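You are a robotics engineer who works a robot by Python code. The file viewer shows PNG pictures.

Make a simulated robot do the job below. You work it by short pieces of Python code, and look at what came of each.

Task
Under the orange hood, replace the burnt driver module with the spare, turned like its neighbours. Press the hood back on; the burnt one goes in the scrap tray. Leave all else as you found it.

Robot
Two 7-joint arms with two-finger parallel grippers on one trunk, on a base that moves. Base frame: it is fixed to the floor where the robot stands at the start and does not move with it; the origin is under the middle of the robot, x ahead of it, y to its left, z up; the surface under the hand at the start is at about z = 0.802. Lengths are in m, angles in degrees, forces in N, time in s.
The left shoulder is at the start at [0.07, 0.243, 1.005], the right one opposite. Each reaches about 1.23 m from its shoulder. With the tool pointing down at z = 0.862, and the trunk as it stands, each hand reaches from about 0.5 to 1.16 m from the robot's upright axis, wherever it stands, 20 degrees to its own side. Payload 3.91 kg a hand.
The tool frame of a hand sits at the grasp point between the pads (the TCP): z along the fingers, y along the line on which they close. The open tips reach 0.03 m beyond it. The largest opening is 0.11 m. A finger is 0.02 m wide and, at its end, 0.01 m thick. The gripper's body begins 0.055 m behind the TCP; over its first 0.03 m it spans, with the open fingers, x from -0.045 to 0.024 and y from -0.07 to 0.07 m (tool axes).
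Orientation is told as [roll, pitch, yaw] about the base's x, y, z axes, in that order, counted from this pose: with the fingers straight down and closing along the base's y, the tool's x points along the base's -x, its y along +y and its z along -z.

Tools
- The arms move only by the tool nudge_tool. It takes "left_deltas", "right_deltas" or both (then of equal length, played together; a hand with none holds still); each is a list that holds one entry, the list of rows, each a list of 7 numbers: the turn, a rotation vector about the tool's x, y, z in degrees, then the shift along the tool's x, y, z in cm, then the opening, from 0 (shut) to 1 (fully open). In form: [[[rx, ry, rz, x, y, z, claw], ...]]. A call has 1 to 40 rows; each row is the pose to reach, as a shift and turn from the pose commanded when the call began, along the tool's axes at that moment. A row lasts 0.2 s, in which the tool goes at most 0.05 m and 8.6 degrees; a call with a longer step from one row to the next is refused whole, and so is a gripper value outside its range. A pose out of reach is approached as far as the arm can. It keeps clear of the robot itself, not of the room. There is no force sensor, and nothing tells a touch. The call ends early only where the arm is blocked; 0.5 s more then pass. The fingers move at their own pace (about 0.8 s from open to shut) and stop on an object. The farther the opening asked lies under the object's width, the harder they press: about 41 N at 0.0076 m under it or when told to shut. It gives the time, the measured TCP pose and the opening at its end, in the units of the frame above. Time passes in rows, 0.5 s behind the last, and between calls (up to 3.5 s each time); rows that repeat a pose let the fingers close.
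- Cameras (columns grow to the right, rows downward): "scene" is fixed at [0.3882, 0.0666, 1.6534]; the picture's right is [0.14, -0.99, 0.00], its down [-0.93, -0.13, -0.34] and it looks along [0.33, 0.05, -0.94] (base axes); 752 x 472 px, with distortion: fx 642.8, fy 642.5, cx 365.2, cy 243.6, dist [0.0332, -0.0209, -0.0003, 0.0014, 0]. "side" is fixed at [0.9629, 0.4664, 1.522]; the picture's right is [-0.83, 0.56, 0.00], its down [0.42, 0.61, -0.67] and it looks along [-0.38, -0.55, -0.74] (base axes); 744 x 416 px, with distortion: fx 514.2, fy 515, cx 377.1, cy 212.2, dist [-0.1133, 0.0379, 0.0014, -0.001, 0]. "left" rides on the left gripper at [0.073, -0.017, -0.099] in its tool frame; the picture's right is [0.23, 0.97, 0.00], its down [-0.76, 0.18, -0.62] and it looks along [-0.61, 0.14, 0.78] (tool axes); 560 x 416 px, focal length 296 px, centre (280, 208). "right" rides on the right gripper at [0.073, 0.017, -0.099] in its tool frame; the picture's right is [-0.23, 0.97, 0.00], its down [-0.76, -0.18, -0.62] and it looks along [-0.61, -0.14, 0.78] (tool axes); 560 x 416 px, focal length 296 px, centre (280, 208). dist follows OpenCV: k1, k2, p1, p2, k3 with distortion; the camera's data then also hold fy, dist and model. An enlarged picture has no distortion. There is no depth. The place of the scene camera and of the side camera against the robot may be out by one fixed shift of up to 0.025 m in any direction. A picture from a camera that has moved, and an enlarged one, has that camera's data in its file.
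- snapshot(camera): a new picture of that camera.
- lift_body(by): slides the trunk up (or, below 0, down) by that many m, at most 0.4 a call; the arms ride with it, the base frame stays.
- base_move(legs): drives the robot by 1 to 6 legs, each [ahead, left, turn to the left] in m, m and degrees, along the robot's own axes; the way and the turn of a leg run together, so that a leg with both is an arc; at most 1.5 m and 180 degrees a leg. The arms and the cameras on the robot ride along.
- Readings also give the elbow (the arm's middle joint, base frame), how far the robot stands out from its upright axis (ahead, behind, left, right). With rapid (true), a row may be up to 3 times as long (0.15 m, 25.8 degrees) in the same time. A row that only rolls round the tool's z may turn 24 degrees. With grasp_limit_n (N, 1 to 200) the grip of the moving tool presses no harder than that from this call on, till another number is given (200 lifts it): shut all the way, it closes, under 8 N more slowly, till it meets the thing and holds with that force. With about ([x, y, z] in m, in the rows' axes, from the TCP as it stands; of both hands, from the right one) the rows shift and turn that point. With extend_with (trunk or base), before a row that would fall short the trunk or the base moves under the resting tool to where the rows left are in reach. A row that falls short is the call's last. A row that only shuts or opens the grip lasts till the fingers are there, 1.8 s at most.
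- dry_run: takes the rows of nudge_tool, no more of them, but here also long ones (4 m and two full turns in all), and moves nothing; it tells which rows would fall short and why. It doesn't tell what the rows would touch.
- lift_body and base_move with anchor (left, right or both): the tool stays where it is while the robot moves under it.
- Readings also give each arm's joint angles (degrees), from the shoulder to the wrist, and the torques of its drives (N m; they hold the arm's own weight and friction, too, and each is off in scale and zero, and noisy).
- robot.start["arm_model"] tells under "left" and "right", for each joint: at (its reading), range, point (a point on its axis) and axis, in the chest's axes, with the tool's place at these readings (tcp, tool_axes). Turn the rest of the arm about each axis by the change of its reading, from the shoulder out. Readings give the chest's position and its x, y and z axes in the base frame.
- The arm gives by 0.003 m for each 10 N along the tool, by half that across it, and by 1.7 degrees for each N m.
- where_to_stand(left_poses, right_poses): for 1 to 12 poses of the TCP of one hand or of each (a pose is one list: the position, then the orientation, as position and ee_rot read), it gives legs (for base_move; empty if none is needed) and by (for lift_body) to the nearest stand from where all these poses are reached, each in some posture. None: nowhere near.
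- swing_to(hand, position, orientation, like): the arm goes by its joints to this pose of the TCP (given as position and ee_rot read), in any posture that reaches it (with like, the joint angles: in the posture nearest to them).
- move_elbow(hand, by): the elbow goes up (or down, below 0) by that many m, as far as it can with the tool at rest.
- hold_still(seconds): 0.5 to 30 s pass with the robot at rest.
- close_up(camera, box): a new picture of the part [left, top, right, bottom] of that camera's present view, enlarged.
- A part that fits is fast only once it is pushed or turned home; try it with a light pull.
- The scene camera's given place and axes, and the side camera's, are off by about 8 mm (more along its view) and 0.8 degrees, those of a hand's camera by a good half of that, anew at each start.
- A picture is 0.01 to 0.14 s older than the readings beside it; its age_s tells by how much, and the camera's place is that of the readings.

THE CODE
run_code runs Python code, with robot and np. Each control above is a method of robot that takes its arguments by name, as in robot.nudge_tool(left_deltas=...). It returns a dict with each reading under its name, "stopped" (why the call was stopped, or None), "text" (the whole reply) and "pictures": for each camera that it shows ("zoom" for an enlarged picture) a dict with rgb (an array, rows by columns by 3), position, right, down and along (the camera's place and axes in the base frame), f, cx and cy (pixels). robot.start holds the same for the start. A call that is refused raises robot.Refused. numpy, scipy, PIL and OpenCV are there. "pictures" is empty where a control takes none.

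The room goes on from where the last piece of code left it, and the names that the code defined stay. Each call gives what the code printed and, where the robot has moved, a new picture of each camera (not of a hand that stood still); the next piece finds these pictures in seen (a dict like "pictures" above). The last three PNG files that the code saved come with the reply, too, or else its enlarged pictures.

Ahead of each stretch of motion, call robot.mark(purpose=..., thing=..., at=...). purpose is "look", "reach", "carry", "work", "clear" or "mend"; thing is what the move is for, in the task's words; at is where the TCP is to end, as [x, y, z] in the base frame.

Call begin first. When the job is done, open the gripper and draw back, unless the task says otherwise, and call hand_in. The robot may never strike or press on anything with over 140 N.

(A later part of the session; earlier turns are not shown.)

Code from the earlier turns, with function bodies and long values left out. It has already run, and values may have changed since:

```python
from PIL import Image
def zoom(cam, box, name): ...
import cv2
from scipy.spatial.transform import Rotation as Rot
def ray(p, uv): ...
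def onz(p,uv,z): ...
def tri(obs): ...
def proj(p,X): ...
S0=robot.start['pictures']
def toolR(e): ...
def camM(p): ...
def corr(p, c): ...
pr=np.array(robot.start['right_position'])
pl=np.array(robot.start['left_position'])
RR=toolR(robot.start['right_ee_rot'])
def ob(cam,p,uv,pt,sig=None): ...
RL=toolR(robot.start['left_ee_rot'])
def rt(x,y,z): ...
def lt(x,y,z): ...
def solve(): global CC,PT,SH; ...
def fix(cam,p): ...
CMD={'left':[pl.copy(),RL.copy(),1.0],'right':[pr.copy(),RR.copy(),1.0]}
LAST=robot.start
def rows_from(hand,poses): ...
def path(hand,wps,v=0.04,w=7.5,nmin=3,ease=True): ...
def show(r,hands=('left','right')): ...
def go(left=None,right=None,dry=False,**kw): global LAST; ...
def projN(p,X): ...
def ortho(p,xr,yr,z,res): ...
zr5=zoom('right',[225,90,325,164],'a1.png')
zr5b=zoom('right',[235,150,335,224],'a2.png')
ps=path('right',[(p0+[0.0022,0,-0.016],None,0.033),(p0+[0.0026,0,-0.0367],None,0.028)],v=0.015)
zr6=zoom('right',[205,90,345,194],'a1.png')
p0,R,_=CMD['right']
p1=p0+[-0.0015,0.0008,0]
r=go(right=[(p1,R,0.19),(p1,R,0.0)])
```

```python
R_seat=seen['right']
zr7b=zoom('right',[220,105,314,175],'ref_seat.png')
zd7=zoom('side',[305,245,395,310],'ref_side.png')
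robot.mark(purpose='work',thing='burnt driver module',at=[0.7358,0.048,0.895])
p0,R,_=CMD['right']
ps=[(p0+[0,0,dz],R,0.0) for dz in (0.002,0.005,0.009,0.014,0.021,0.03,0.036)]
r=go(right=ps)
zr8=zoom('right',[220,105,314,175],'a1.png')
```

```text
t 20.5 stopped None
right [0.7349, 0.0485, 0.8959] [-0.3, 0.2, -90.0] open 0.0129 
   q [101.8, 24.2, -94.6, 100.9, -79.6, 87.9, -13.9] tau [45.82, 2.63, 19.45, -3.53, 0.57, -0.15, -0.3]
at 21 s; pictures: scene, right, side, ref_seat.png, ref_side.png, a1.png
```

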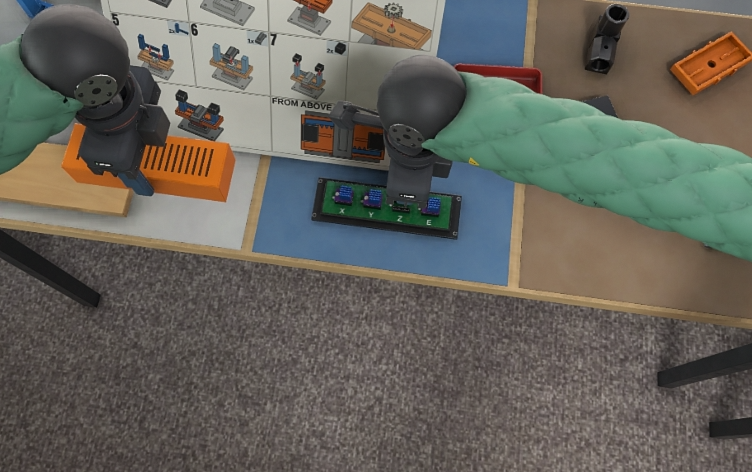

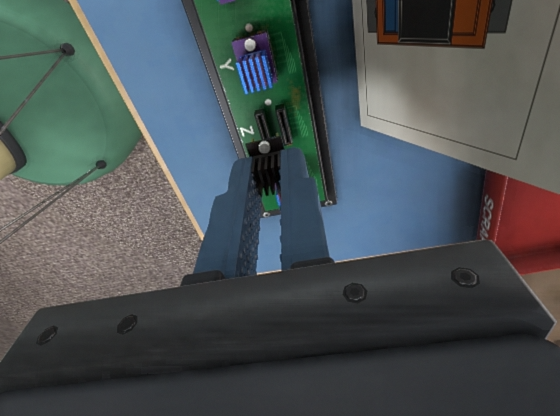

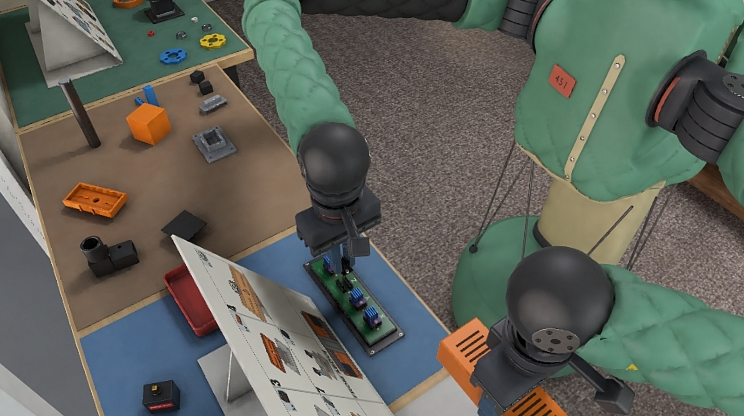

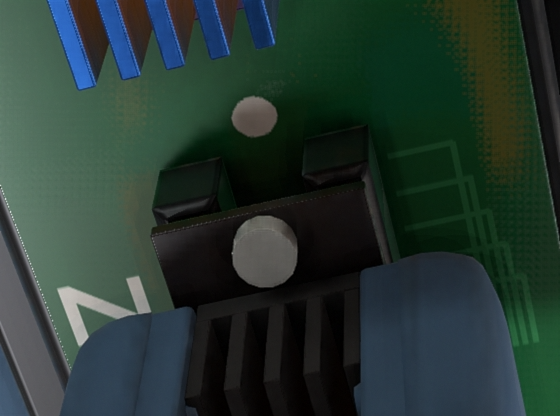

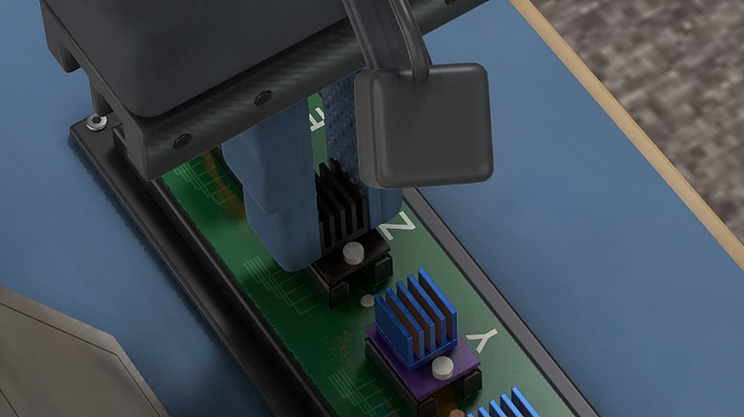

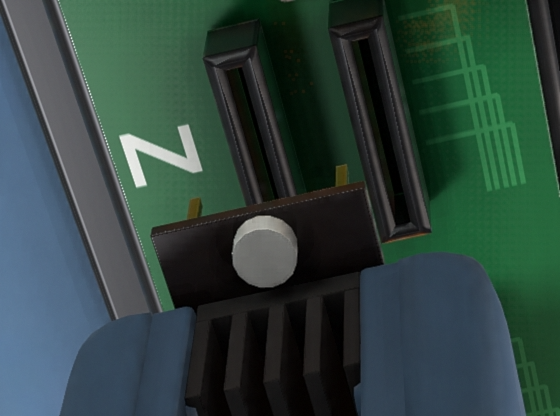

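```python
R_up=seen['right']
# camera in tool frame
def cam_at(hand,p,R):
    b=S0[hand]; pb=pr if hand=='right' else pl; Rb=RR if hand=='right' else RL
    q={k:v for k,v in b.items() if k!='rgb'}
    q['position']=p+R@Rb.T@(b['position']-pb)
    for k in('right','down','along'): q[k]=R@Rb.T@b[k]
    return q
mask=np.ones((416,560),np.uint8)
cv2.fillPoly(mask,[np.array([[0,330],[50,290],[105,220],[150,172],[180,200],[140,290],[420,250],[382,170],[382,122],[410,122],[460,175],[560,240],[560,416],[0,416]])],0)
G=np.array([[x,y,0.815] for x in np.arange(0.98,1.135,0.02) for y in np.arange(0.12,0.86,0.03)])
def cover(p,e):
    q=cam_at('right',np.array(p),toolR(e)); u,v=projN(q,G)
    ok=(u>5)&(u<555)&(v>5)&(v<410)
    ok[ok]=mask[v[ok].astype(int),u[ok].astype(int)]>0
    c=q['position']
    for yy in (0.035,0.12,0.37,0.455):
        t=(yy-c[1])/(G[:,1]-c[1]); P=c+(G-c)*t[:,None]
        xb=0.79+(P[:,2]-0.806)*0.584
        if yy in(0.12,0.37): ok&=~((t<1)&(P[:,0]<0.96)&(P[:,0]>xb))
    return ok.mean(),c
res=[]
for yaw in (0,15,30,45):
  for roll in range(0,50,5):
    for pitch in range(-30,31,10):
      for p in ([0.98,-0.075,0.98],[0.98,-0.075,1.05],[1.01,-0.06,1.0]):
        cv,c=cover(p,[roll,pitch,yaw])
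        tilt=np.degrees(np.arccos(-toolR([roll,pitch,yaw])[2,2]))
        if cv>0.93: res.append((round(np.degrees(Rot.from_matrix(toolR([roll,pitch,yaw])@toolR([0,0,0]).T).magnitude())),round(tilt),round(cv,2),p,[roll,pitch,yaw],c))
res.sort(key=lambda a:a[0])
for a in res[:20]: print(a)
```

```text
(47, 45, np.float64(0.95), [1.01, -0.06, 1.0], [45, 0, 15], array([ 0.9534, -0.1352,  1.0815]))
(63, 41, np.float64(0.98), [0.98, -0.075, 1.05], [40, -10, 45], array([ 0.9536, -0.173 ,  1.1221]))
(66, 52, np.float64(0.96), [1.01, -0.06, 1.0], [45, -30, 30], array([ 0.9481, -0.1627,  1.0336]))
(66, 46, np.float64(1.0), [0.98, -0.075, 0.98], [45, -10, 45], array([ 0.9594, -0.1776,  1.0474]))
(66, 46, np.float64(1.0), [0.98, -0.075, 1.05], [45, -10, 45], array([ 0.9594, -0.1776,  1.1174]))
(66, 46, np.float64(0.99), [1.01, -0.06, 1.0], [45, -10, 45], array([ 0.9894, -0.1626,  1.0674]))
(67, 44, np.float64(0.95), [0.98, -0.075, 0.98], [40, -20, 45], array([ 0.9457, -0.1809,  1.0357]))
(67, 44, np.float64(0.95), [0.98, -0.075, 1.05], [40, -20, 45], array([ 0.9457, -0.1809,  1.1057]))
(67, 44, np.float64(0.97), [1.01, -0.06, 1.0], [40, -20, 45], array([ 0.9757, -0.1659,  1.0557]))
(70, 45, np.float64(0.94), [1.01, -0.06, 1.0], [35, -30, 45], array([ 0.963 , -0.1677,  1.0412]))
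(71, 48, np.float64(1.0), [0.98, -0.075, 0.98], [45, -20, 45], array([ 0.952 , -0.185 ,  1.0313]))
(71, 48, np.float64(1.0), [0.98, -0.075, 1.05], [45, -20, 45], array([ 0.952 , -0.185 ,  1.1013]))
(71, 48, np.float64(1.0), [1.01, -0.06, 1.0], [45, -20, 45], array([ 0.982 , -0.17  ,  1.0513]))
(73, 48, np.float64(1.0), [1.01, -0.06, 1.0], [40, -30, 45], array([ 0.9699, -0.1717,  1.0377]))
(76, 52, np.float64(0.96), [0.98, -0.075, 0.98], [45, -30, 45], array([ 0.9468, -0.1902,  1.0136]))
(76, 52, np.float64(0.96), [0.98, -0.075, 1.05], [45, -30, 45], array([ 0.9468, -0.1902,  1.0836]))
(76, 52, np.float64(1.0), [1.01, -0.06, 1.0], [45, -30, 45], array([ 0.9768, -0.1752,  1.0336]))
at 21 s; pictures: none, as the robot has not moved
```

```python
TR=np.array([0.93,-0.072])
pa=path('right',[([0.79,-0.05,0.92],[0,0,-52],None),([0.905,-0.072,0.90],[0,0,-8],None),([TR[0],TR[1],0.846],[0,0,0],None)])
d=go(right=pa,dry=True)
if 'every row is in reach' in d['text']:
    robot.mark(purpose='carry',thing='burnt driver module to the scrap tray',at=[TR[0],TR[1],0.846])
    r=go(right=pa)
    z=zoom('right',[170,70,390,234],'a1.png')
    zs9=zoom('scene',[375,180,430,222],'a2.png'); zd9=zoom('side',[305,245,395,310],'a3.png')
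```

```text
15 rows; every row is in reach
t 24.0 stopped None
right [0.9266, -0.073, 0.8466] [0.0, -0.3, 0.0] open 0.0129 
   q [94.8, 25.4, -92.7, 76.7, -86.2, 89.7, -128.7] tau [51.72, 1.88, 18.87, -2.42, 0.6, -0.19, 0.03]
at 24 s; pictures: scene, right, side, a1.png, a2.png, a3.png
```

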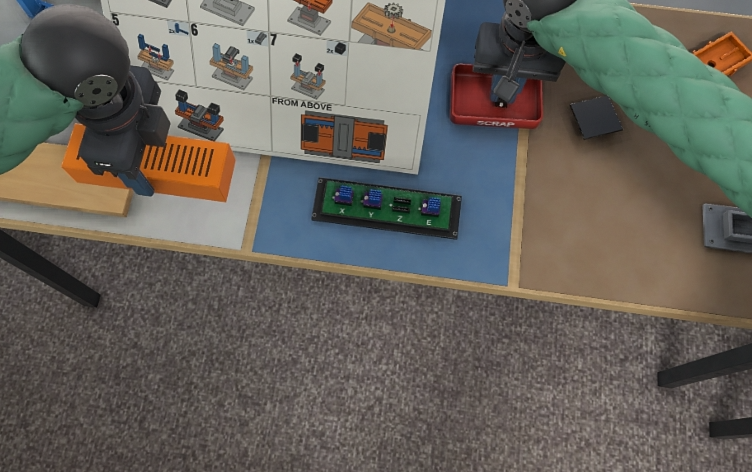

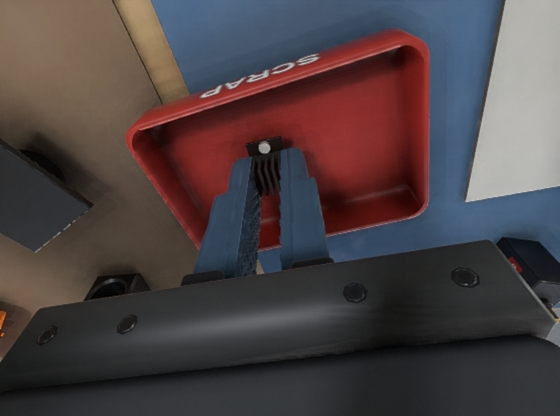

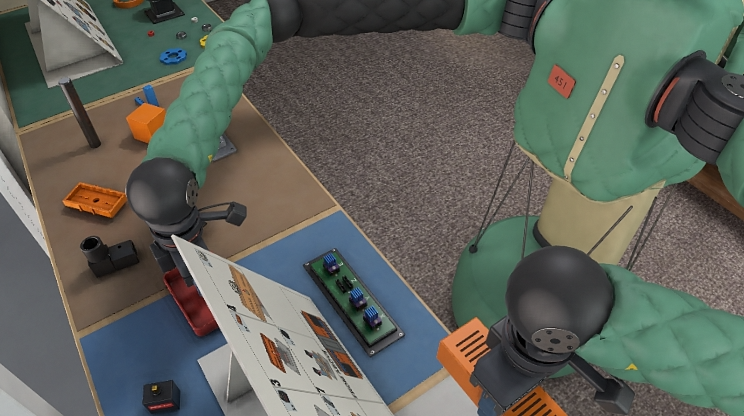

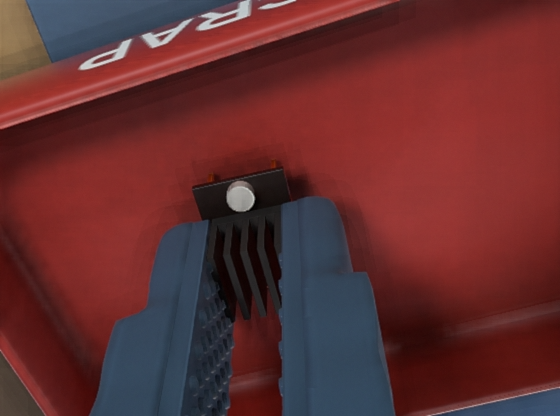

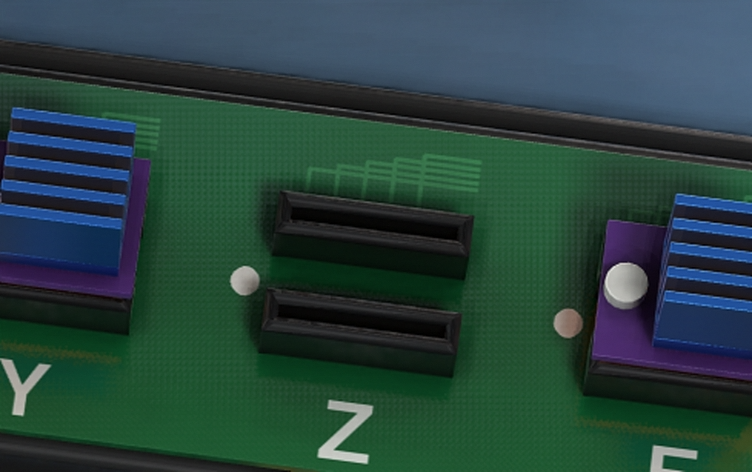

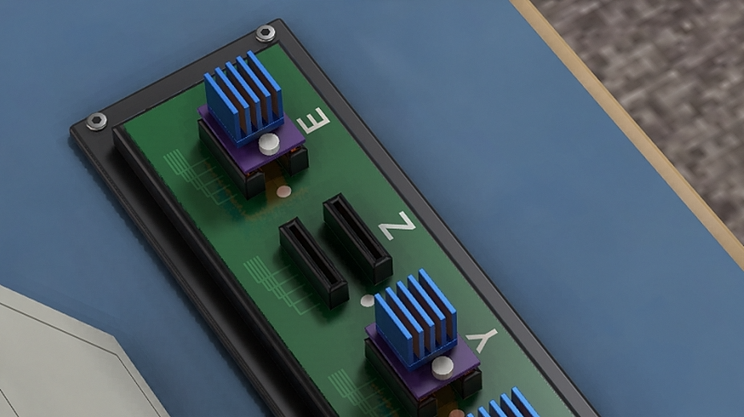

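```python
p0,R,_=CMD['right']
rel=[(p0+[0,0,-0.001],R,0.0),(p0+[0,0,-0.001],R,0.33)]
pa=path('right',[(p0+[0.003,0,0.045],None,0.05),([0.98,-0.075,1.0],[42,-10,40],0.10)])
pa=[(p,R_,max(c,0.33)) for p,R_,c in pa]
d=go(right=rel+pa,dry=True)
if 'every row is in reach' in d['text']:
    robot.mark(purpose='clear',thing='burnt driver module',at=[0.93,-0.072,0.89])
    r=go(right=rel)
    pa=path('right',[(p0+[0.003,0,0.045],None,0.05),([0.98,-0.075,1.0],[42,-10,40],0.10)])
    robot.mark(purpose='look',thing='spare driver module',at=[0.98,-0.075,1.0])
    r=go(right=pa)
```

```text
14 rows; right hand would fall short: row 12, 13, 14 (row 12: joint 6, 7 at its end (1 is at the shoulder); short by 0.003 m and 3.0 degrees; another posture of the arm reaches the last pose; with extend_with the robot looks for a place from which the rows are in reach)
at 24 s; pictures: scene, side
```

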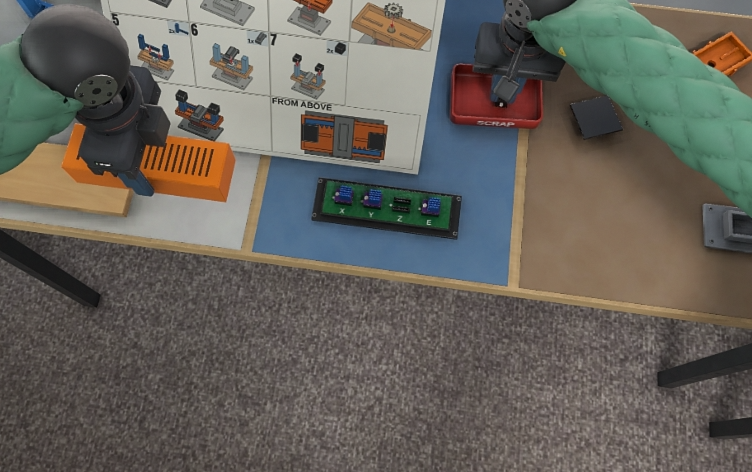

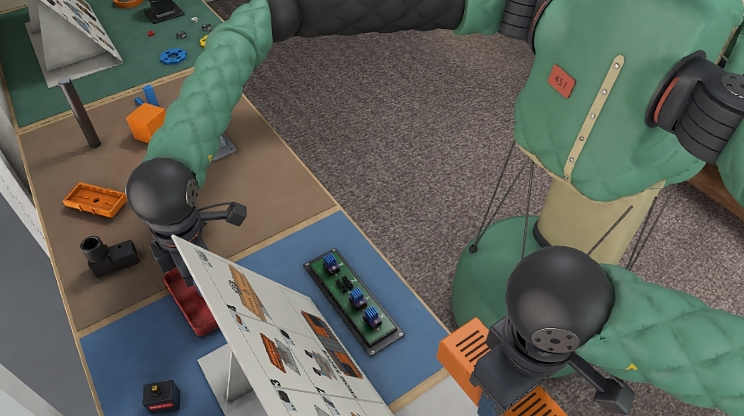

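```python
res=[]
for yaw in (0,10,20,30,40):
  for az in (45,60,75,90,105):
    for tilt in (25,30,35,40,45,50):
      ax=np.array([np.sin(np.radians(az)),-np.cos(np.radians(az)),0])
      Rm=Rot.from_rotvec(ax*np.radians(tilt))*Rot.from_euler('z',yaw,degrees=True)
      e=Rm.as_euler('xyz',degrees=True)
      for p in ([0.99,-0.07,0.96],[0.99,-0.07,1.02],[1.02,-0.05,1.0],[1.03,-0.03,1.05]):
        cv,c=cover(p,e)
        if cv>0.9: res.append((round(np.degrees(Rm.magnitude())),tilt,az,yaw,round(cv,2),p,e,c))
res.sort(key=lambda a:a[0]-100*a[4])
for a in res[:14]:
    pa=path('right',[(p0+[0.003,0,0.045],None,0.05),(a[5],a[6],0.11)])
    d=robot.dry_run(right_deltas=[rows_from('right',pa)])
    print(a,d['text'][:90])
```

```text
(36, 35, 105, 10, np.float64(0.99), [1.03, -0.03, 1.05], array([34.8974,  2.8654, 10.9008]), array([ 0.9699, -0.0852,  1.144 ])) every row is in reach
(36, 30, 90, 20, np.float64(0.96), [1.03, -0.03, 1.05], array([28.4812, -9.8466, 17.4952]), array([ 0.9547, -0.0877,  1.1306])) every row is in reach
(41, 40, 105, 10, np.float64(1.0), [1.03, -0.03, 1.05], array([39.8925,  3.2115, 11.1658]), array([ 0.9719, -0.0929,  1.1404])) every row is in reach
(40, 35, 90, 20, np.float64(0.99), [1.03, -0.03, 1.05], array([ 33.3441, -11.3134,  16.6018]), array([ 0.9547, -0.0945,  1.1253])) every row is in reach
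(36, 30, 105, 20, np.float64(0.94), [1.03, -0.03, 1.05], array([29.9055, -2.4976, 19.3329]), array([ 0.9678, -0.0887,  1.1405])) every row is in reach
(41, 40, 105, 10, np.float64(0.97), [1.02, -0.05, 1.0], array([39.8925,  3.2115, 11.1658]), array([ 0.9619, -0.1129,  1.0904])) every row is in reach
(40, 35, 105, 20, np.float64(0.96), [1.03, -0.03, 1.05], array([34.8974, -2.8654, 19.0992]), array([ 0.9698, -0.0961,  1.1366])) every row is in reach
(46, 45, 105, 10, np.float64(1.0), [1.03, -0.03, 1.05], array([44.8908,  3.5333, 11.46  ]), array([ 0.9739, -0.1004,  1.1361])) every row is in reach
(42, 30, 90, 30, np.float64(0.96), [1.03, -0.03, 1.05], array([ 26.5651, -14.4775,  26.5651]), array([ 0.9575, -0.0989,  1.1241])) right hand would fall short: row 9 (row 9: joint 7 at its end (1 is at the shoulder); shor
(45, 40, 90, 20, np.float64(0.98), [1.03, -0.03, 1.05], array([ 38.2556, -12.7   ,  15.5794]), array([ 0.9547, -0.1008,  1.1193])) every row is in reach
(40, 35, 105, 20, np.float64(0.93), [1.02, -0.05, 1.0], array([34.8974, -2.8654, 19.0992]), array([ 0.9598, -0.1161,  1.0866])) every row is in reach
(39, 25, 90, 30, np.float64(0.92), [1.03, -0.03, 1.05], array([ 21.9905, -12.1991,  27.6211]), array([ 0.9575, -0.0922,  1.1299])) right hand would fall short: row 9 (row 9: joint 7 at its end (1 is at the shoulder); shor
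(46, 45, 105, 10, np.float64(0.98), [1.02, -0.05, 1.0], array([44.8908,  3.5333, 11.46  ]), array([ 0.9639, -0.1204,  1.0861])) every row is in reach
(46, 35, 90, 30, np.float64(0.98), [1.03, -0.03, 1.05], array([ 31.2325, -16.6658,  25.3112]), array([ 0.9575, -0.1051,  1.1178])) right hand would fall short: row 10 (row 10: joint 7 at its end (1 is at the shoulder); sh
at 24 s; pictures: scene, side
```

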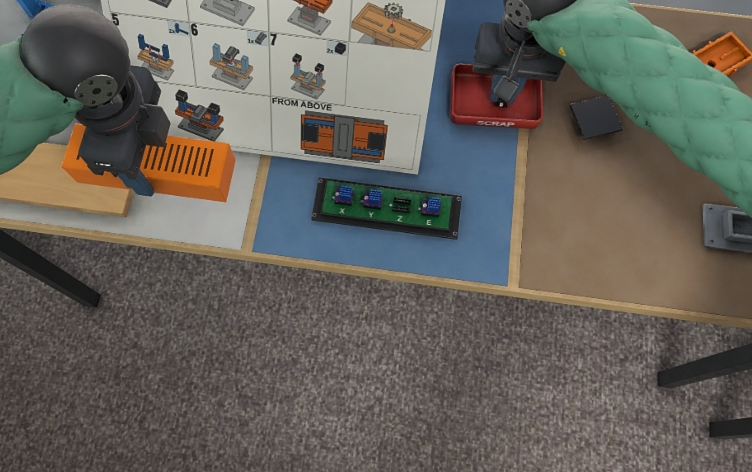

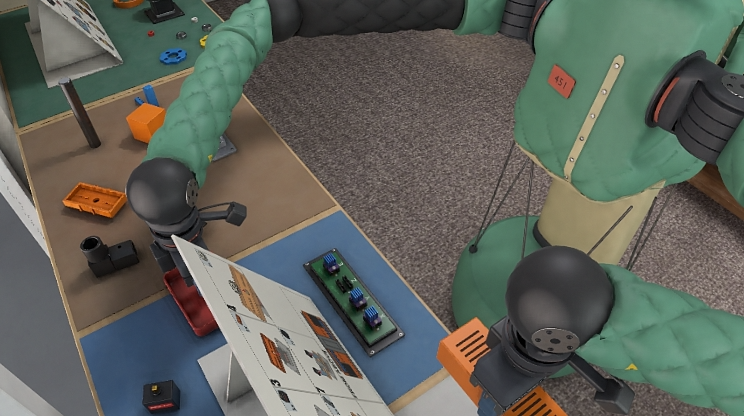

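```python
robot.mark(purpose='clear',thing='burnt driver module',at=[0.93,-0.072,0.89])
r=go(right=rel)
pa=path('right',[(p0+[0.003,0,0.045],None,0.05),([1.03,-0.04,1.04],[36,2.9,11],0.11)])
robot.mark(purpose='look',thing='spare driver module',at=[1.03,-0.04,1.04])
r=go(right=pa)
z=zoom('right',[280,0,560,208],'a1.png')
```

```text
t 24.6 stopped None
right [0.9268, -0.0722, 0.846] [-0.1, 0.3, 0.1] open 0.0364 
   q [94.7, 25.1, -92.7, 76.2, -85.9, 90.1, -129.0] tau [52.27, 2.08, 18.56, -2.3, 0.43, -0.03, 0.06]
t 27.4 stopped None
right [1.0271, -0.0411, 1.0415] [35.9, 3.0, 10.8] open 0.1095 
   q [96.2, 14.0, -73.3, 41.6, -64.6, 96.0, -155.9] tau [54.64, 1.41, 12.59, 4.04, 0.98, -0.39, -0.15]
at 27 s; pictures: scene, right, side, a1.png
```

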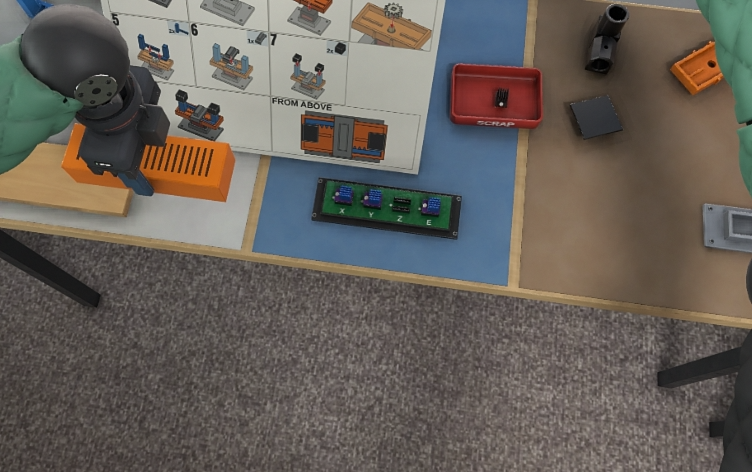

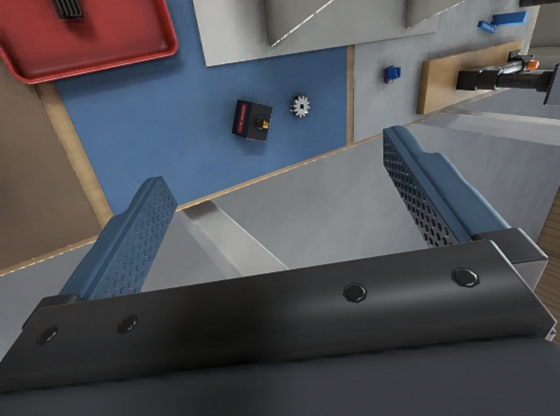

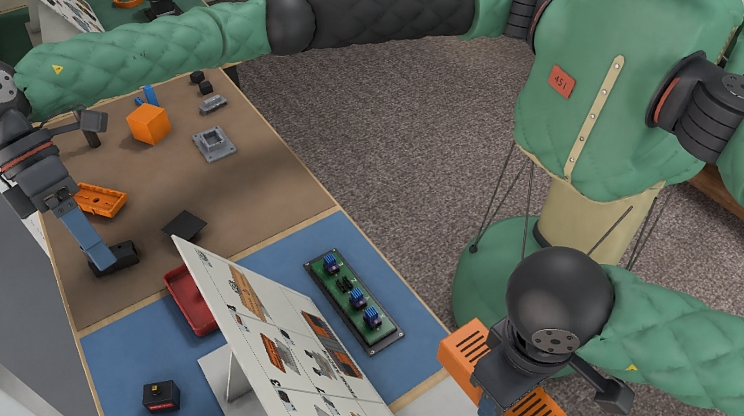

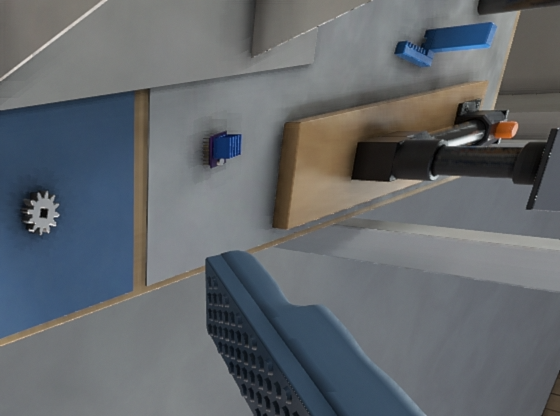

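```python
R_look=seen['right']
zq1=zoom('right',[370,57,416,91],'a1.png')
zq2=zoom('right',[400,0,560,119],'a2.png')
zq3=zoom('right',[180,0,460,208],'a4.png')
Image.fromarray(ortho(fix('right',R_look),(0.85,1.2),(-0.1,0.9),0.802,0.0008)).save('a3.png')
F=fix('right',R_look)
for n,uv in [('spare',(386,75)),('gear',(297,105)),('wood c1',(423,62)),('wood c2',(417,113)),('wood c3',(523,41)),('base1',(206,66)),('base2',(437,32)),('tri1',(271,47)),('tri2',(407,28)),('post',(457,80))]:
    print(n,onz(F,uv,0.803))
```

```text
spare [1.0325 0.3308 0.803 ]
gear [1.0456 0.1513 0.803 ]
wood c1 [1.0247 0.4266 0.803 ]
wood c2 [1.1111 0.4277 0.803 ]
wood c3 [1.0243 0.8072 0.803 ]
base1 [0.9839 0.0349 0.803 ]
base2 [0.9819 0.4562 0.803 ]
tri1 [0.9737 0.1192 0.803 ]
tri2 [0.9707 0.3731 0.803 ]
post [1.071  0.5489 0.803 ]
at 27 s; pictures: a2.png, a4.png, a3.png
```

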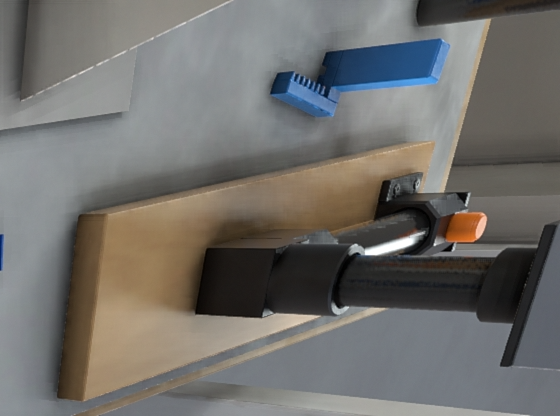

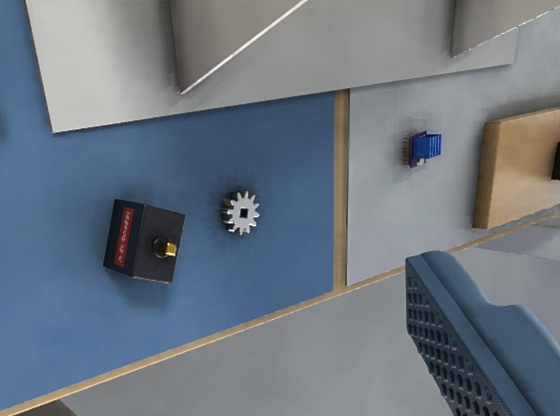

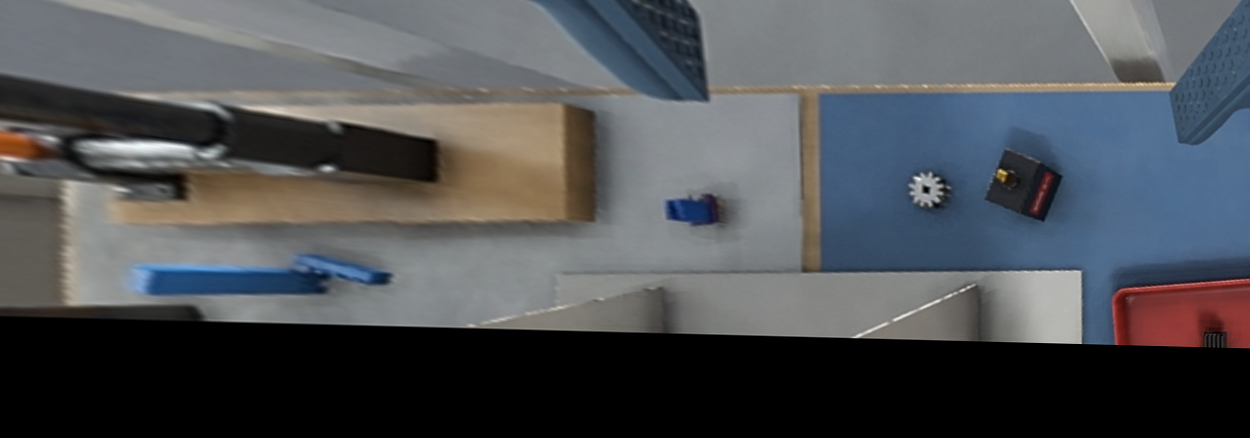

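View /workdir/runs/start0/a1.png

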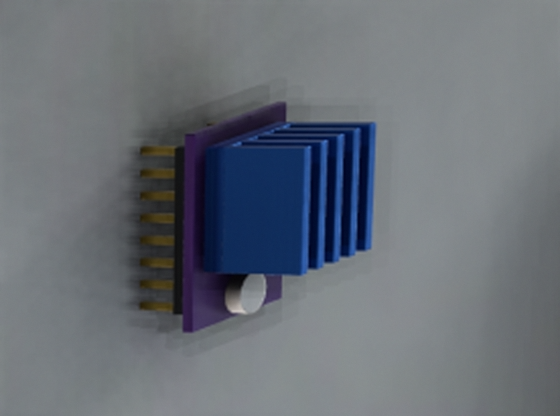

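```python
AM=robot.start['arm_model']
def fk(hand,q,cp,cR):
    m=AM[hand]; R=np.eye(3); t=np.zeros(3); pts=[]; axs=[]
    for i in range(7):
        P=np.array(m['point'][i]); a=np.array(m['axis'][i]); a=a/np.linalg.norm(a)
        pts.append(cp+cR@(R@P+t)); axs.append(cR@R@a)
        Ri=Rot.from_rotvec(a*np.radians(q[i]-m['at'][i])).as_matrix()
        t=t+R@(P-Ri@P); R=R@Ri
    return cp+cR@(R@np.array(m['tcp'])+t), cR@R@np.array(m['tool_axes']).T, np.array(pts), np.array(axs)
def chest(r): return np.array(r['chest position']), np.array(r['chest axes']).T
print(LAST['text'])
for h in('left','right'):
    p,R_,pts,axs=fk(h,LAST[h+'_joint angles'],*chest(LAST)); print(h,p,LAST[h+'_position'],'\n',pts)
Fs=fix('scene',S0['scene']); Fd=fix('side',S0['side'])
print('legs',onz(Fs,(97,302),0),onz(Fs,(661,381),0),onz(Fs,(712,430),0))
for uv in [(455,300),(470,345),(500,370),(460,260),(490,228)]: print('base rim',onz(Fd,uv,0.15),onz(Fd,uv,0.25))
# spare from the look picture
Fq=fix('right',zq1)
zt=0.802
for n,uv,h in [('pin0',(140,151),0),('pin7',(140,306),0),('pcb',(193,135),.0105),('pcb',(192,331),.0105),('pcb',(286,103),.0105),('hs',(304,147),.026),('hs',(301,274),.026),('hs',(376,122),.026),('hs',(371,249),.026),('pot',(251,292),.0135)]:
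    print(n,onz(Fq,uv,zt+h))
Fq2=fix('right',zq2)
for uv in [(503,365),(548,224),(515,367)]:
    o,d=ray(Fq2,uv); print('plate',o+d*(0.545-o[1])/d[1],o+d*(0.52-o[1])/d[1])
print('post',onz(Fq2,(200,283),0.817))
o,d=ray(fix('right',zq3),(305,0)); print('tri edge',o+d*(0.119-o[1])/d[1])
o,d=ray(Fq2,(232,0)); print('tri edge',o+d*(0.373-o[1])/d[1])
```

```text
t: 27.4
left_position: [0.6985, 0.3612, 0.955]
left_ee_rot: [-0.3, 0.1, -89.8]
left_opening: 0.0577
left_joint angles: [93.2, 62.5, -76.8, 111.7, 97.1, -104.2, -39.6]
left_joint torques: [39.63, -4.37, 18.47, -4.16, 0.04, -0.54, -0.19]
left_elbow: [0.3514, 0.7043, 1.026]
right_position: [1.0271, -0.0411, 1.0415]
right_ee_rot: [35.9, 3.0, 10.8]
right_opening: 0.1095
right_joint angles: [96.2, 14.0, -73.3, 41.6, -64.6, 96.0, -155.9]
right_joint torques: [54.64, 1.41, 12.59, 4.04, 0.98, -0.39, -0.15]
right_elbow: [0.6011, -0.3363, 1.0725]
right joints allow a turn about the tool's z of: [340.0, -10.0]
trunk travel left (down, up): [-0.444, 0.496]
robot x, y, heading: [0.0002, 0.0003, -0.0]
stands out: [1.115, 0.27, 0.797, 0.428]
chest position: [0.0109, 0.003, 0.9994]
chest axes: [[0.9999, 0.0001, -0.011], [-0.0002, 1.0, -0.0027], [0.011, 0.0027, 0.9999]]
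left [0.69   0.3597 0.9607] [0.6985, 0.3612, 0.955] 
 [[0.0717 0.1573 0.9998]
 [0.0717 0.2439 0.9998]
 [0.1464 0.3879 1.0036]
 [0.3524 0.707  1.0229]
 [0.4789 0.6124 1.0669]
 [0.6892 0.3594 1.1508]
 [0.6894 0.3595 1.0958]]
right [ 1.0179 -0.0431  1.0488] [1.0271, -0.0411, 1.0415] 
 [[ 0.0717 -0.1545  1.0003]
 [ 0.0718 -0.2411  1.0003]
 [ 0.2283 -0.2804  1.0171]
 [ 0.601  -0.3374  1.0676]
 [ 0.7556 -0.2993  1.1067]
 [ 1.0456 -0.1512  1.2026]
 [ 1.0376 -0.1199  1.158 ]]
legs [0.6984 0.793  0.    ] [ 0.6952 -0.6566  0.    ] [ 0.5936 -0.7768  0.    ]
base rim [ 0.2618 -0.106   0.15  ] [ 0.3134 -0.064   0.25  ]
base rim [0.3254 0.0377 0.15  ] [0.3723 0.069  0.25  ]
base rim [0.3069 0.1463 0.15  ] [0.3552 0.1696 0.25  ]
base rim [ 0.1477 -0.2153  0.15  ] [ 0.2077 -0.1653  0.25  ]
base rim [-0.0308 -0.2616  0.15  ] [ 0.0424 -0.2082  0.25  ]
pin0 [1.0229 0.3203 0.802 ]
pin7 [1.0418 0.3223 0.802 ]
pcb [1.0206 0.3172 0.8125]
pcb [1.044  0.3198 0.8125]
pcb [1.0191 0.335  0.8125]
hs [1.0221 0.3187 0.828 ]
hs [1.0368 0.3202 0.828 ]
hs [1.0209 0.3324 0.828 ]
hs [1.0357 0.3337 0.828 ]
pot [1.0403 0.3271 0.8155]
plate [1.1029 0.545  0.9541] [1.0977 0.52   0.9613]
plate [1.0424 0.545  0.9538] [1.0395 0.52   0.961 ]
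plate [1.1034 0.545  0.9589] [1.0981 0.52   0.9659]
post [1.0685 0.5227 0.817 ]
tri edge [0.9424 0.119  0.9086]
tri edge [0.9463 0.373  0.8877]
at 27 s; pictures: none, as the robot has not moved
```

```python
def ik(hand,p,R,q0,cp,cR,it=60):
    q=np.array(q0,float); rng=np.array(AM[hand]['range'])
    for k in range(it):
        P,Rm,pts,axs=fk(hand,q,cp,cR)
        e=np.concatenate([p-P,Rot.from_matrix(R@Rm.T).as_rotvec()*0.3])
        if np.linalg.norm(e)<2e-4: return q,True
        J=np.vstack([np.cross(axs,P-pts).T,axs.T*0.3])
        free=np.ones(7,bool)
        for _ in range(3):
            Jf=J*free; dq=np.degrees(Jf.T@np.linalg.solve(Jf@Jf.T+1e-4*np.eye(6),e))
            hit=((q+dq<rng[:,0])|(q+dq>rng[:,1]))&free
            if not hit.any(): break
            free&=~hit
        dq*=min(1,10/np.abs(dq).max()); q=np.clip(q+dq,rng[:,0],rng[:,1])
    return q,False
def dboard(X):
    X=np.atleast_2d(X); a=np.array([0.793,0.804]); b=np.array([0.946,1.062]); u=(b-a)/np.linalg.norm(b-a)
    s=np.clip((X[:,[0,2]]-a)@u,0,np.linalg.norm(b-a)); Q=a+s[:,None]*u
    dy=X[:,1]-np.clip(X[:,1],0.035,0.455)
    return np.sqrt(((X[:,[0,2]]-Q)**2).sum(1)+dy**2)-0.004
def clear_arm(hand,q,cp,cR):
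    P,Rm,pts,axs=fk(hand,q,cp,cR)
    off=cR@np.array([0.009,0,-0.006])
    w=pts[5]+off; a=(pts[4]-pts[5]); a/=np.linalg.norm(a)
    s=np.linspace(0,0.5,26); X=w+s[:,None]*a
    rad=np.interp(s,[0,0.04,0.08,0.25,0.5],[0.045,0.042,0.036,0.048,0.056])
    return (dboard(X)-rad).min(), pts[3]+off, np.degrees(np.arcsin(a[2]))
def chest_at(bx,by,th,h):
    Rz=Rot.from_euler('z',th,degrees=True).as_matrix(); cp,cR=chest(LAST)
    return Rz@cp+[bx,by,h], Rz@cR
SP=np.array([1.029,0.326,0.845]); OFF=np.array([-0.009,0,0.006])
qn=LAST['right_joint angles']; qZ=[100.0,24.2,-96.3,101.3,-81.7,85.8,60]
for bx,by,th in [(0.2,0.15,0),(0.25,0.1,0),(0.25,0.2,0),(0.25,0.3,0),(0.3,0.1,0),(0.3,0.2,0),(0.3,0.3,0),(0.2,0,20),(0.25,0,20),(0.3,0,20),(0.3,0.1,15)]:
    out=[]
    for h in (0.2,0.3,0.4,0.45):
        cp,cR=chest_at(bx,by,th,h)
        q,ok=ik('right',SP+[0,0,0.27]+OFF,toolR([0,0,-174]),qZ,cp,cR)
        for dz in (0.2,0.13,0.06,0):
            q,ok=ik('right',SP+[0,0,dz]+OFF,toolR([0,0,-174]),q,cp,cR)
        c,el,sl=clear_arm('right',q,cp,cR)
        out.append('h%.2f %s c%.3f sl%2.0f q2 %3.0f q4 %3.0f'%(h,'ok' if ok else 'NO',c,sl,q[1],q[3]))
    print(bx,by,th,' | '.join(out))
```

```text
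0.2 0.15 0 h0.20 ok c-0.022 sl14 q2   6 q4  75 | h0.30 ok c-0.011 sl19 q2   4 q4  70 | h0.40 ok c-0.004 sl24 q2   1 q4  62 | h0.45 ok c-0.002 sl26 q2  -0 q4  57
0.25 0.1 0 h0.20 ok c-0.009 sl15 q2   3 q4  78 | h0.30 ok c0.001 sl19 q2   1 q4  73 | h0.40 ok c0.006 sl24 q2  -1 q4  66 | h0.45 ok c0.007 sl26 q2  -3 q4  61
0.25 0.2 0 h0.20 ok c-0.010 sl15 q2  13 q4  87 | h0.30 ok c0.002 sl20 q2  11 q4  83 | h0.40 ok c0.008 sl25 q2   9 q4  76 | h0.45 ok c0.010 sl27 q2   7 q4  71
0.25 0.3 0 h0.20 ok c-0.015 sl15 q2  23 q4  94 | h0.30 ok c-0.002 sl20 q2  21 q4  90 | h0.40 ok c0.006 sl26 q2  18 q4  83 | h0.45 ok c0.009 sl28 q2  17 q4  79
0.3 0.1 0 h0.20 ok c0.010 sl15 q2   4 q4  85 | h0.30 ok c0.017 sl20 q2   3 q4  81 | h0.40 ok c0.020 sl24 q2   0 q4  74 | h0.45 ok c0.020 sl26 q2  -1 q4  69
0.3 0.2 0 h0.20 ok c0.007 sl16 q2  14 q4  94 | h0.30 ok c0.016 sl20 q2  13 q4  90 | h0.40 ok c0.020 sl25 q2  11 q4  83 | h0.45 ok c0.021 sl27 q2   9 q4  79
0.3 0.3 0 h0.20 ok c-0.003 sl15 q2  25 q4 101 | h0.30 ok c0.010 sl21 q2  23 q4  97 | h0.40 ok c0.017 sl26 q2  20 q4  90 | h0.45 ok c0.019 sl28 q2  19 q4  86
0.2 0 20 h0.20 ok c-0.001 sl15 q2  17 q4  76 | h0.30 ok c0.009 sl20 q2  15 q4  71 | h0.40 ok c0.013 sl25 q2  12 q4  63 | h0.45 ok c0.013 sl27 q2  10 q4  58
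0.25 0 20 h0.20 ok c0.020 sl15 q2  18 q4  83 | h0.30 ok c0.026 sl20 q2  16 q4  78 | h0.40 ok c0.027 sl25 q2  14 q4  71 | h0.45 ok c0.026 sl28 q2  12 q4  66
0.3 0 20 h0.20 ok c0.038 sl16 q2  19 q4  89 | h0.30 ok c0.037 sl21 q2  17 q4  85 | h0.40 ok c0.036 sl25 q2  14 q4  78 | h0.45 ok c0.035 sl28 q2  13 q4  73
0.3 0.1 15 h0.20 ok c0.034 sl16 q2  23 q4  96 | h0.30 ok c0.036 sl21 q2  21 q4  92 | h0.40 ok c0.035 sl26 q2  18 q4  85 | h0.45 ok c0.034 sl28 q2  17 q4  81
at 27 s; pictures: none, as the robot has not moved
```

```python
def elbow_to(hand,p,R,q,cp,cR,ztarget):
    rng=np.array(AM[hand]['range']); q=np.array(q,float)
    for k in range(200):
        P,Rm,pts,axs=fk(hand,q,cp,cR)
        if abs(pts[3][2]-ztarget)<0.006: break
        J=np.vstack([np.cross(axs,P-pts).T,axs.T]); n=np.linalg.svd(J)[2][-1]
        dz=fk(hand,q+n*0.5,cp,cR)[2][3][2]-pts[3][2]
        if abs(dz)<1e-4: break
        q2=q+n*1.5*np.sign(dz)*np.sign(ztarget-pts[3][2])
        if (q2<rng[:,0]+3).any() or (q2>rng[:,1]-3).any(): break
        q,ok=ik(hand,p,R,q2,cp,cR)
    return q
for bx,by,th in [(0.2,0.2,0),(0.25,0.15,0),(0.25,0.25,0),(0.3,0.2,0),(0.2,0,20),(0.25,0,20),(0.25,0.1,15),(0.25,0.05,25),(0.28,0.05,25)]:
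  for h in (0.15,0.25,0.35):
    cp,cR=chest_at(bx,by,th,h); out=[]
    q,ok=ik('right',SP+OFF,toolR([0,0,-174]),qZ,cp,cR)
    for up in (0,0.1,0.2):
        q=elbow_to('right',SP+OFF,toolR([0,0,-174]),q,cp,cR,cp[2]+up)
        c,el,sl=clear_arm('right',q,cp,cR)
        out.append('up%.2f c%.3f sl%2.0f %s'%(el[2]-cp[2],c,sl,np.round(q).astype(int)))
    print(bx,by,th,h,' | '.join(out))
```

```text
0.2 0.2 0 0.15 up-0.01 c-0.030 sl12 [  90   12 -103   81  -88   78   63] | up0.09 c0.002 sl25 [ 102    7 -120   81  -72   65   60] | up0.19 c0.014 sl40 [ 114   -3 -141   81  -47   50   50]
0.2 0.2 0 0.25 up-0.01 c0.003 sl25 [  92    8 -116   77  -82   65   62] | up0.09 c0.018 sl40 [ 103   -1 -136   77  -61   50   56] | up0.12 c0.019 sl45 [ 107   -5 -144   77  -50   45   51]
0.2 0.2 0 0.35 up-0.01 c0.019 sl39 [  92    0 -133   71  -71   51   58] | up0.03 c0.021 sl46 [  97   -6 -143   71  -57   44   53] | up0.03 c0.021 sl46 [  97   -6 -143   71  -57   44   53]
0.25 0.15 0 0.15 up-0.01 c-0.017 sl13 [  91    9 -103   84  -88   77   70] | up0.09 c0.013 sl25 [ 102    5 -118   84  -74   65   67] | up0.19 c0.021 sl40 [ 114   -5 -137   84  -52   50   58]
0.25 0.15 0 0.25 up-0.01 c0.014 sl25 [  92    5 -116   81  -84   65   69] | up0.09 c0.025 sl39 [ 103   -3 -133   81  -65   51   64] | up0.14 c0.024 sl48 [ 109  -10 -144   81  -49   42   57]
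0.25 0.15 0 0.35 up-0.01 c0.026 sl39 [  92   -3 -131   75  -75   51   66] | up0.04 c0.026 sl48 [  99  -10 -144   75  -58   42   60] | up0.04 c0.026 sl48 [  99  -10 -144   75  -58   42   60]
0.25 0.25 0 0.15 up-0.01 c-0.022 sl12 [  91   19 -103   92  -90   78   67] | up0.09 c0.010 sl25 [ 103   15 -119   92  -78   65   66] | up0.19 c0.021 sl39 [ 114    6 -135   92  -61   51   60]
0.25 0.25 0 0.25 up-0.01 c0.011 sl24 [  91   15 -115   89  -88   66   67] | up0.09 c0.025 sl39 [ 103    8 -132   89  -73   51   65] | up0.15 c0.025 sl49 [ 110    0 -144   89  -58   41   58]
0.25 0.25 0 0.35 up-0.01 c0.026 sl38 [  92    8 -129   83  -82   52   66] | up0.06 c0.027 sl50 [ 100    0 -144   83  -65   40   61] | up0.06 c0.027 sl50 [ 100    0 -144   83  -65   40   61]
0.3 0.2 0 0.15 up-0.01 c-0.002 sl13 [  91   15 -103   96  -90   77   75] | up0.09 c0.024 sl25 [ 102   11 -117   96  -79   65   73] | up0.19 c0.028 sl40 [ 114    3 -132   96  -64   50   68]
0.3 0.2 0 0.25 up-0.01 c0.024 sl24 [  91   12 -114   92  -90   66   75] | up0.09 c0.031 sl39 [ 103    4 -130   92  -75   51   72] | up0.16 c0.029 sl52 [ 112   -5 -144   92  -57   38   64]
0.3 0.2 0 0.35 up-0.01 c0.031 sl38 [  92    5 -128   87  -85   52   74] | up0.07 c0.031 sl52 [ 102   -5 -144   87  -67   38   69] | up0.07 c0.031 sl52 [ 102   -5 -144   87  -67   38   69]
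0.2 0 20 0.15 up-0.01 c-0.009 sl12 [  91   18 -103   77  -87   78   73] | up0.09 c0.017 sl26 [ 103   13 -123   77  -69   64   70] | up0.18 c0.021 sl39 [ 113    3 -144   77  -46   51   60]
0.2 0 20 0.25 up-0.01 c0.019 sl25 [  91   14 -117   73  -81   65   71] | up0.09 c0.025 sl40 [ 103    5 -140   73  -56   50   64] | up0.10 c0.024 sl42 [ 105    3 -144   73  -51   48   62]
0.2 0 20 0.35 up-0.01 c0.026 sl39 [  92    6 -135   67  -67   51   66] | up0.02 c0.025 sl44 [  96    1 -144   67  -56   46   63] | up0.02 c0.025 sl44 [  96    1 -144   67  -56   46   63]
0.25 0 20 0.15 up-0.01 c0.014 sl12 [  91   19 -102   84  -88   78   79] | up0.09 c0.030 sl26 [ 103   14 -121   84  -74   64   77] | up0.19 c0.028 sl40 [ 114    5 -141   84  -52   50   68]
0.25 0 20 0.25 up-0.01 c0.032 sl25 [  91   15 -115   81  -84   65   78] | up0.09 c0.031 sl40 [ 103    7 -136   81  -65   50   73] | up0.12 c0.029 sl45 [ 107    2 -143   81  -55   45   69]
0.25 0 20 0.35 up-0.01 c0.031 sl38 [  92    8 -131   75  -75   52   75] | up0.04 c0.030 sl47 [  98    1 -144   75  -60   43   70] | up0.04 c0.030 sl47 [  98    1 -144   75  -60   43   70]
0.25 0.1 15 0.15 up-0.01 c0.006 sl13 [  91   23 -103   91  -89   77   77] | up0.09 c0.027 sl25 [ 103   19 -119   91  -77   65   75] | up0.19 c0.028 sl40 [ 114    9 -138   91  -59   50   68]
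0.25 0.1 15 0.25 up-0.01 c0.029 sl25 [  91   19 -115   87  -87   65   76] | up0.09 c0.031 sl39 [ 103   12 -133   87  -72   51   73] | up0.14 c0.029 sl47 [ 109    5 -144   87  -59   43   68]
0.25 0.1 15 0.35 up-0.01 c0.032 sl38 [  92   12 -129   82  -81   52   75] | up0.05 c0.030 sl49 [  99    4 -144   82  -65   41   70] | up0.05 c0.030 sl49 [  99    4 -144   82  -65   41   70]
0.25 0.05 25 0.15 up-0.00 c0.024 sl13 [  91   31 -103   93  -90   77   81] | up0.09 c0.034 sl25 [ 103   27 -121   93  -79   65   80] | up0.19 c0.030 sl40 [ 115   17 -140   93  -61   50   73]
0.25 0.05 25 0.25 up-0.01 c0.035 sl24 [  91   27 -115   90  -89   66   81] | up0.09 c0.033 sl39 [ 104   19 -135   90  -73   51   78] | up0.13 c0.031 sl46 [ 108   14 -144   90  -64   44   75]
0.25 0.05 25 0.35 up-0.01 c0.034 sl38 [  92   20 -129   84  -83   52   80] | up0.05 c0.032 sl49 [ 100   13 -144   84  -69   41   76] | up0.05 c0.032 sl49 [ 100   13 -144   84  -69   41   76]
0.28 0.05 25 0.15 up-0.00 c0.037 sl13 [  92   31 -104   97  -90   77   85] | up0.09 c0.036 sl25 [ 103   27 -120   97  -80   65   84] | up0.19 c0.033 sl40 [ 115   18 -139   97  -65   50   78]
0.28 0.05 25 0.25 up-0.01 c0.037 sl25 [  92   28 -115   94  -90   65   85] | up0.09 c0.035 sl39 [ 103   20 -133   94  -77   51   83] | up0.14 c0.034 sl47 [ 109   14 -144   94  -66   43   79]
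0.28 0.05 25 0.35 up-0.01 c0.036 sl38 [  92   21 -129   88  -86   52   84] | up0.06 c0.035 sl50 [ 100   12 -144   88  -72   40   81] | up0.06 c0.035 sl50 [ 100   12 -144   88  -72   40   81]
at 27 s; pictures: none, as the robot has not moved
```

```python
B=(0.266,0.059,25); H=0.2
cp,cR=chest_at(*B,H)
Rg=toolR([0,0,-174])
q,ok=ik('right',SP+OFF,Rg,qZ,cp,cR)
qg=elbow_to('right',SP+OFF,Rg,q,cp,cR,cp[2]+0.03)
print(qg,clear_arm('right',qg,cp,cR))
q=qg
for dz in np.arange(0.03,0.32,0.035):
    q,ok=ik('right',SP+OFF+[0,0,dz],Rg,q,cp,cR); print(round(dz,3),ok,np.round(q),clear_arm('right',q,cp,cR))
q_pre=q
Rz=Rot.from_euler('z',-25,degrees=True).as_matrix()
PRE=Rz@(SP-[B[0],B[1],0]); PRE[2]=1.155; print(PRE)
# how near is min-change IK to what the arm did?
q=np.array(robot.start['right_joint angles']); cp0,cR0=chest(robot.start)
for t in np.linspace(0,1,16)[1:]:
    q,ok=ik('right',pr+(np.array([0.7318,0.049,0.8967])-pr)*t+OFF,toolR([0,0,-90*t]),q,cp0,cR0)
print(q,'was [101.9, 24.2, -94.5, 101.1, -79.9, 88.1, -13.7]')
```

```text
[  94.7742   29.4075 -113.8699   94.7048  -87.4608   68.145    82.9544] (np.float64(0.03624441295457676), array([ 0.9825, -0.1333,  1.2192]), np.float64(21.854432521791114))
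0.03 True [  97.   30. -113.   96.  -86.   70.   83.] (np.float64(0.033049138252848415), array([ 0.9814, -0.1386,  1.2349]), np.float64(20.21391944145801))
0.065 True [  99.   30. -112.   96.  -84.   72.   83.] (np.float64(0.041303261661364415), array([ 0.9796, -0.1443,  1.2529]), np.float64(18.273125056563828))
0.1 True [ 101.   31. -111.   97.  -82.   74.   82.] (np.float64(0.06066930600267194), array([ 0.9772, -0.1494,  1.2703]), np.float64(16.30247668819282))
0.135 True [ 103.   31. -110.   97.  -81.   76.   82.] (np.float64(0.08646225218829619), array([ 0.9743, -0.1538,  1.2873]), np.float64(14.301595182643947))
0.17 True [ 105.   32. -109.   97.  -79.   78.   82.] (np.float64(0.11568963183758531), array([ 0.9709, -0.1575,  1.3039]), np.float64(12.27019760615004))
0.205 True [ 107.   32. -108.   97.  -77.   80.   81.] (np.float64(0.14681960153691365), array([ 0.9672, -0.1605,  1.3201]), np.float64(10.20807528397739))
0.24 True [ 109.   32. -106.   97.  -75.   82.   81.] (np.float64(0.17907443245681354), array([ 0.963 , -0.1627,  1.3359]), np.float64(8.115056179152587))
0.275 True [ 110.   32. -105.   96.  -73.   84.   80.] (np.float64(0.21203748075672113), array([ 0.9584, -0.1641,  1.3514]), np.float64(5.990953287368737))
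0.31 True [ 112.   32. -104.   95.  -71.   86.   79.] (np.float64(0.2454710092942206), array([ 0.9535, -0.1647,  1.3665]), np.float64(3.8355011435009345))
[ 0.8044 -0.0805  1.155 ]
[ 86.3174  22.6618 -75.8724 100.8522 -90.9922 103.1099 -12.3468] was [101.9, 24.2, -94.5, 101.1, -79.9, 88.1, -13.7]
at 27 s; pictures: none, as the robot has not moved
```

```python
robot.mark(purpose='reach',thing='spare driver module',at=[1.029,0.326,0.845])
r=robot.lift_body(by=H); show(r); print(r['chest position'])
if not r['stopped']:
    r=robot.swing_to(hand='right',position=[float(a) for a in PRE],orientation=[0,0,161],like=[float(a) for a in q_pre]); LAST=r
    print(r['text'])
```

```text
t 30.6 stopped None
left [0.6997, 0.3602, 1.1529] [-0.3, 0.1, -89.8] open 0.0577 
   q [94.1, 62.6, -77.5, 111.8, 97.6, -104.2, -39.5] tau [39.87, -4.34, 19.3, -3.08, 0.13, -0.63, -0.29]
right [1.0286, -0.0408, 1.2387] [35.9, 3.0, 10.8] open 0.1095 
   q [96.9, 14.4, -74.9, 42.2, -63.0, 95.4, -155.7] tau [55.41, 2.79, 12.18, 1.7, 1.2, -0.45, -0.03]
[0.0142, 0.0032, 1.195]
t: 36.7
left_position: [0.6983, 0.3603, 1.1544]
left_ee_rot: [-0.3, 0.1, -89.8]
left_opening: 0.0577
left_joint angles: [93.8, 62.6, -77.6, 111.8, 97.3, -103.8, -39.7]
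left_joint torques: [40.05, -5.89, 19.24, -3.68, 0.19, -0.63, -0.25]
left_elbow: [0.3489, 0.7062, 1.2274]
right_position: [0.8035, -0.0804, 1.1556]
right_ee_rot: [-0.2, 0.1, 161.0]
right_opening: 0.1095
right_joint angles: [111.3, 32.4, -102.8, 95.7, -72.7, 86.7, 79.9]
right_joint torques: [43.37, -1.52, 18.71, -5.78, 0.58, -0.02, -0.2]
right_elbow: [0.5188, -0.5005, 1.3648]
trunk travel left (down, up): [-0.644, 0.296]
robot x, y, heading: [0.0002, 0.0003, -0.0]
stands out: [0.895, 0.27, 0.798, 0.588]
chest position: [0.0106, 0.0027, 1.2009]
chest axes: [[1.0, 0.0, -0.0098], [0.0, 1.0, -0.0021], [0.0098, 0.0021, 0.9999]]
at 37 s; pictures: scene, right, left, side
```

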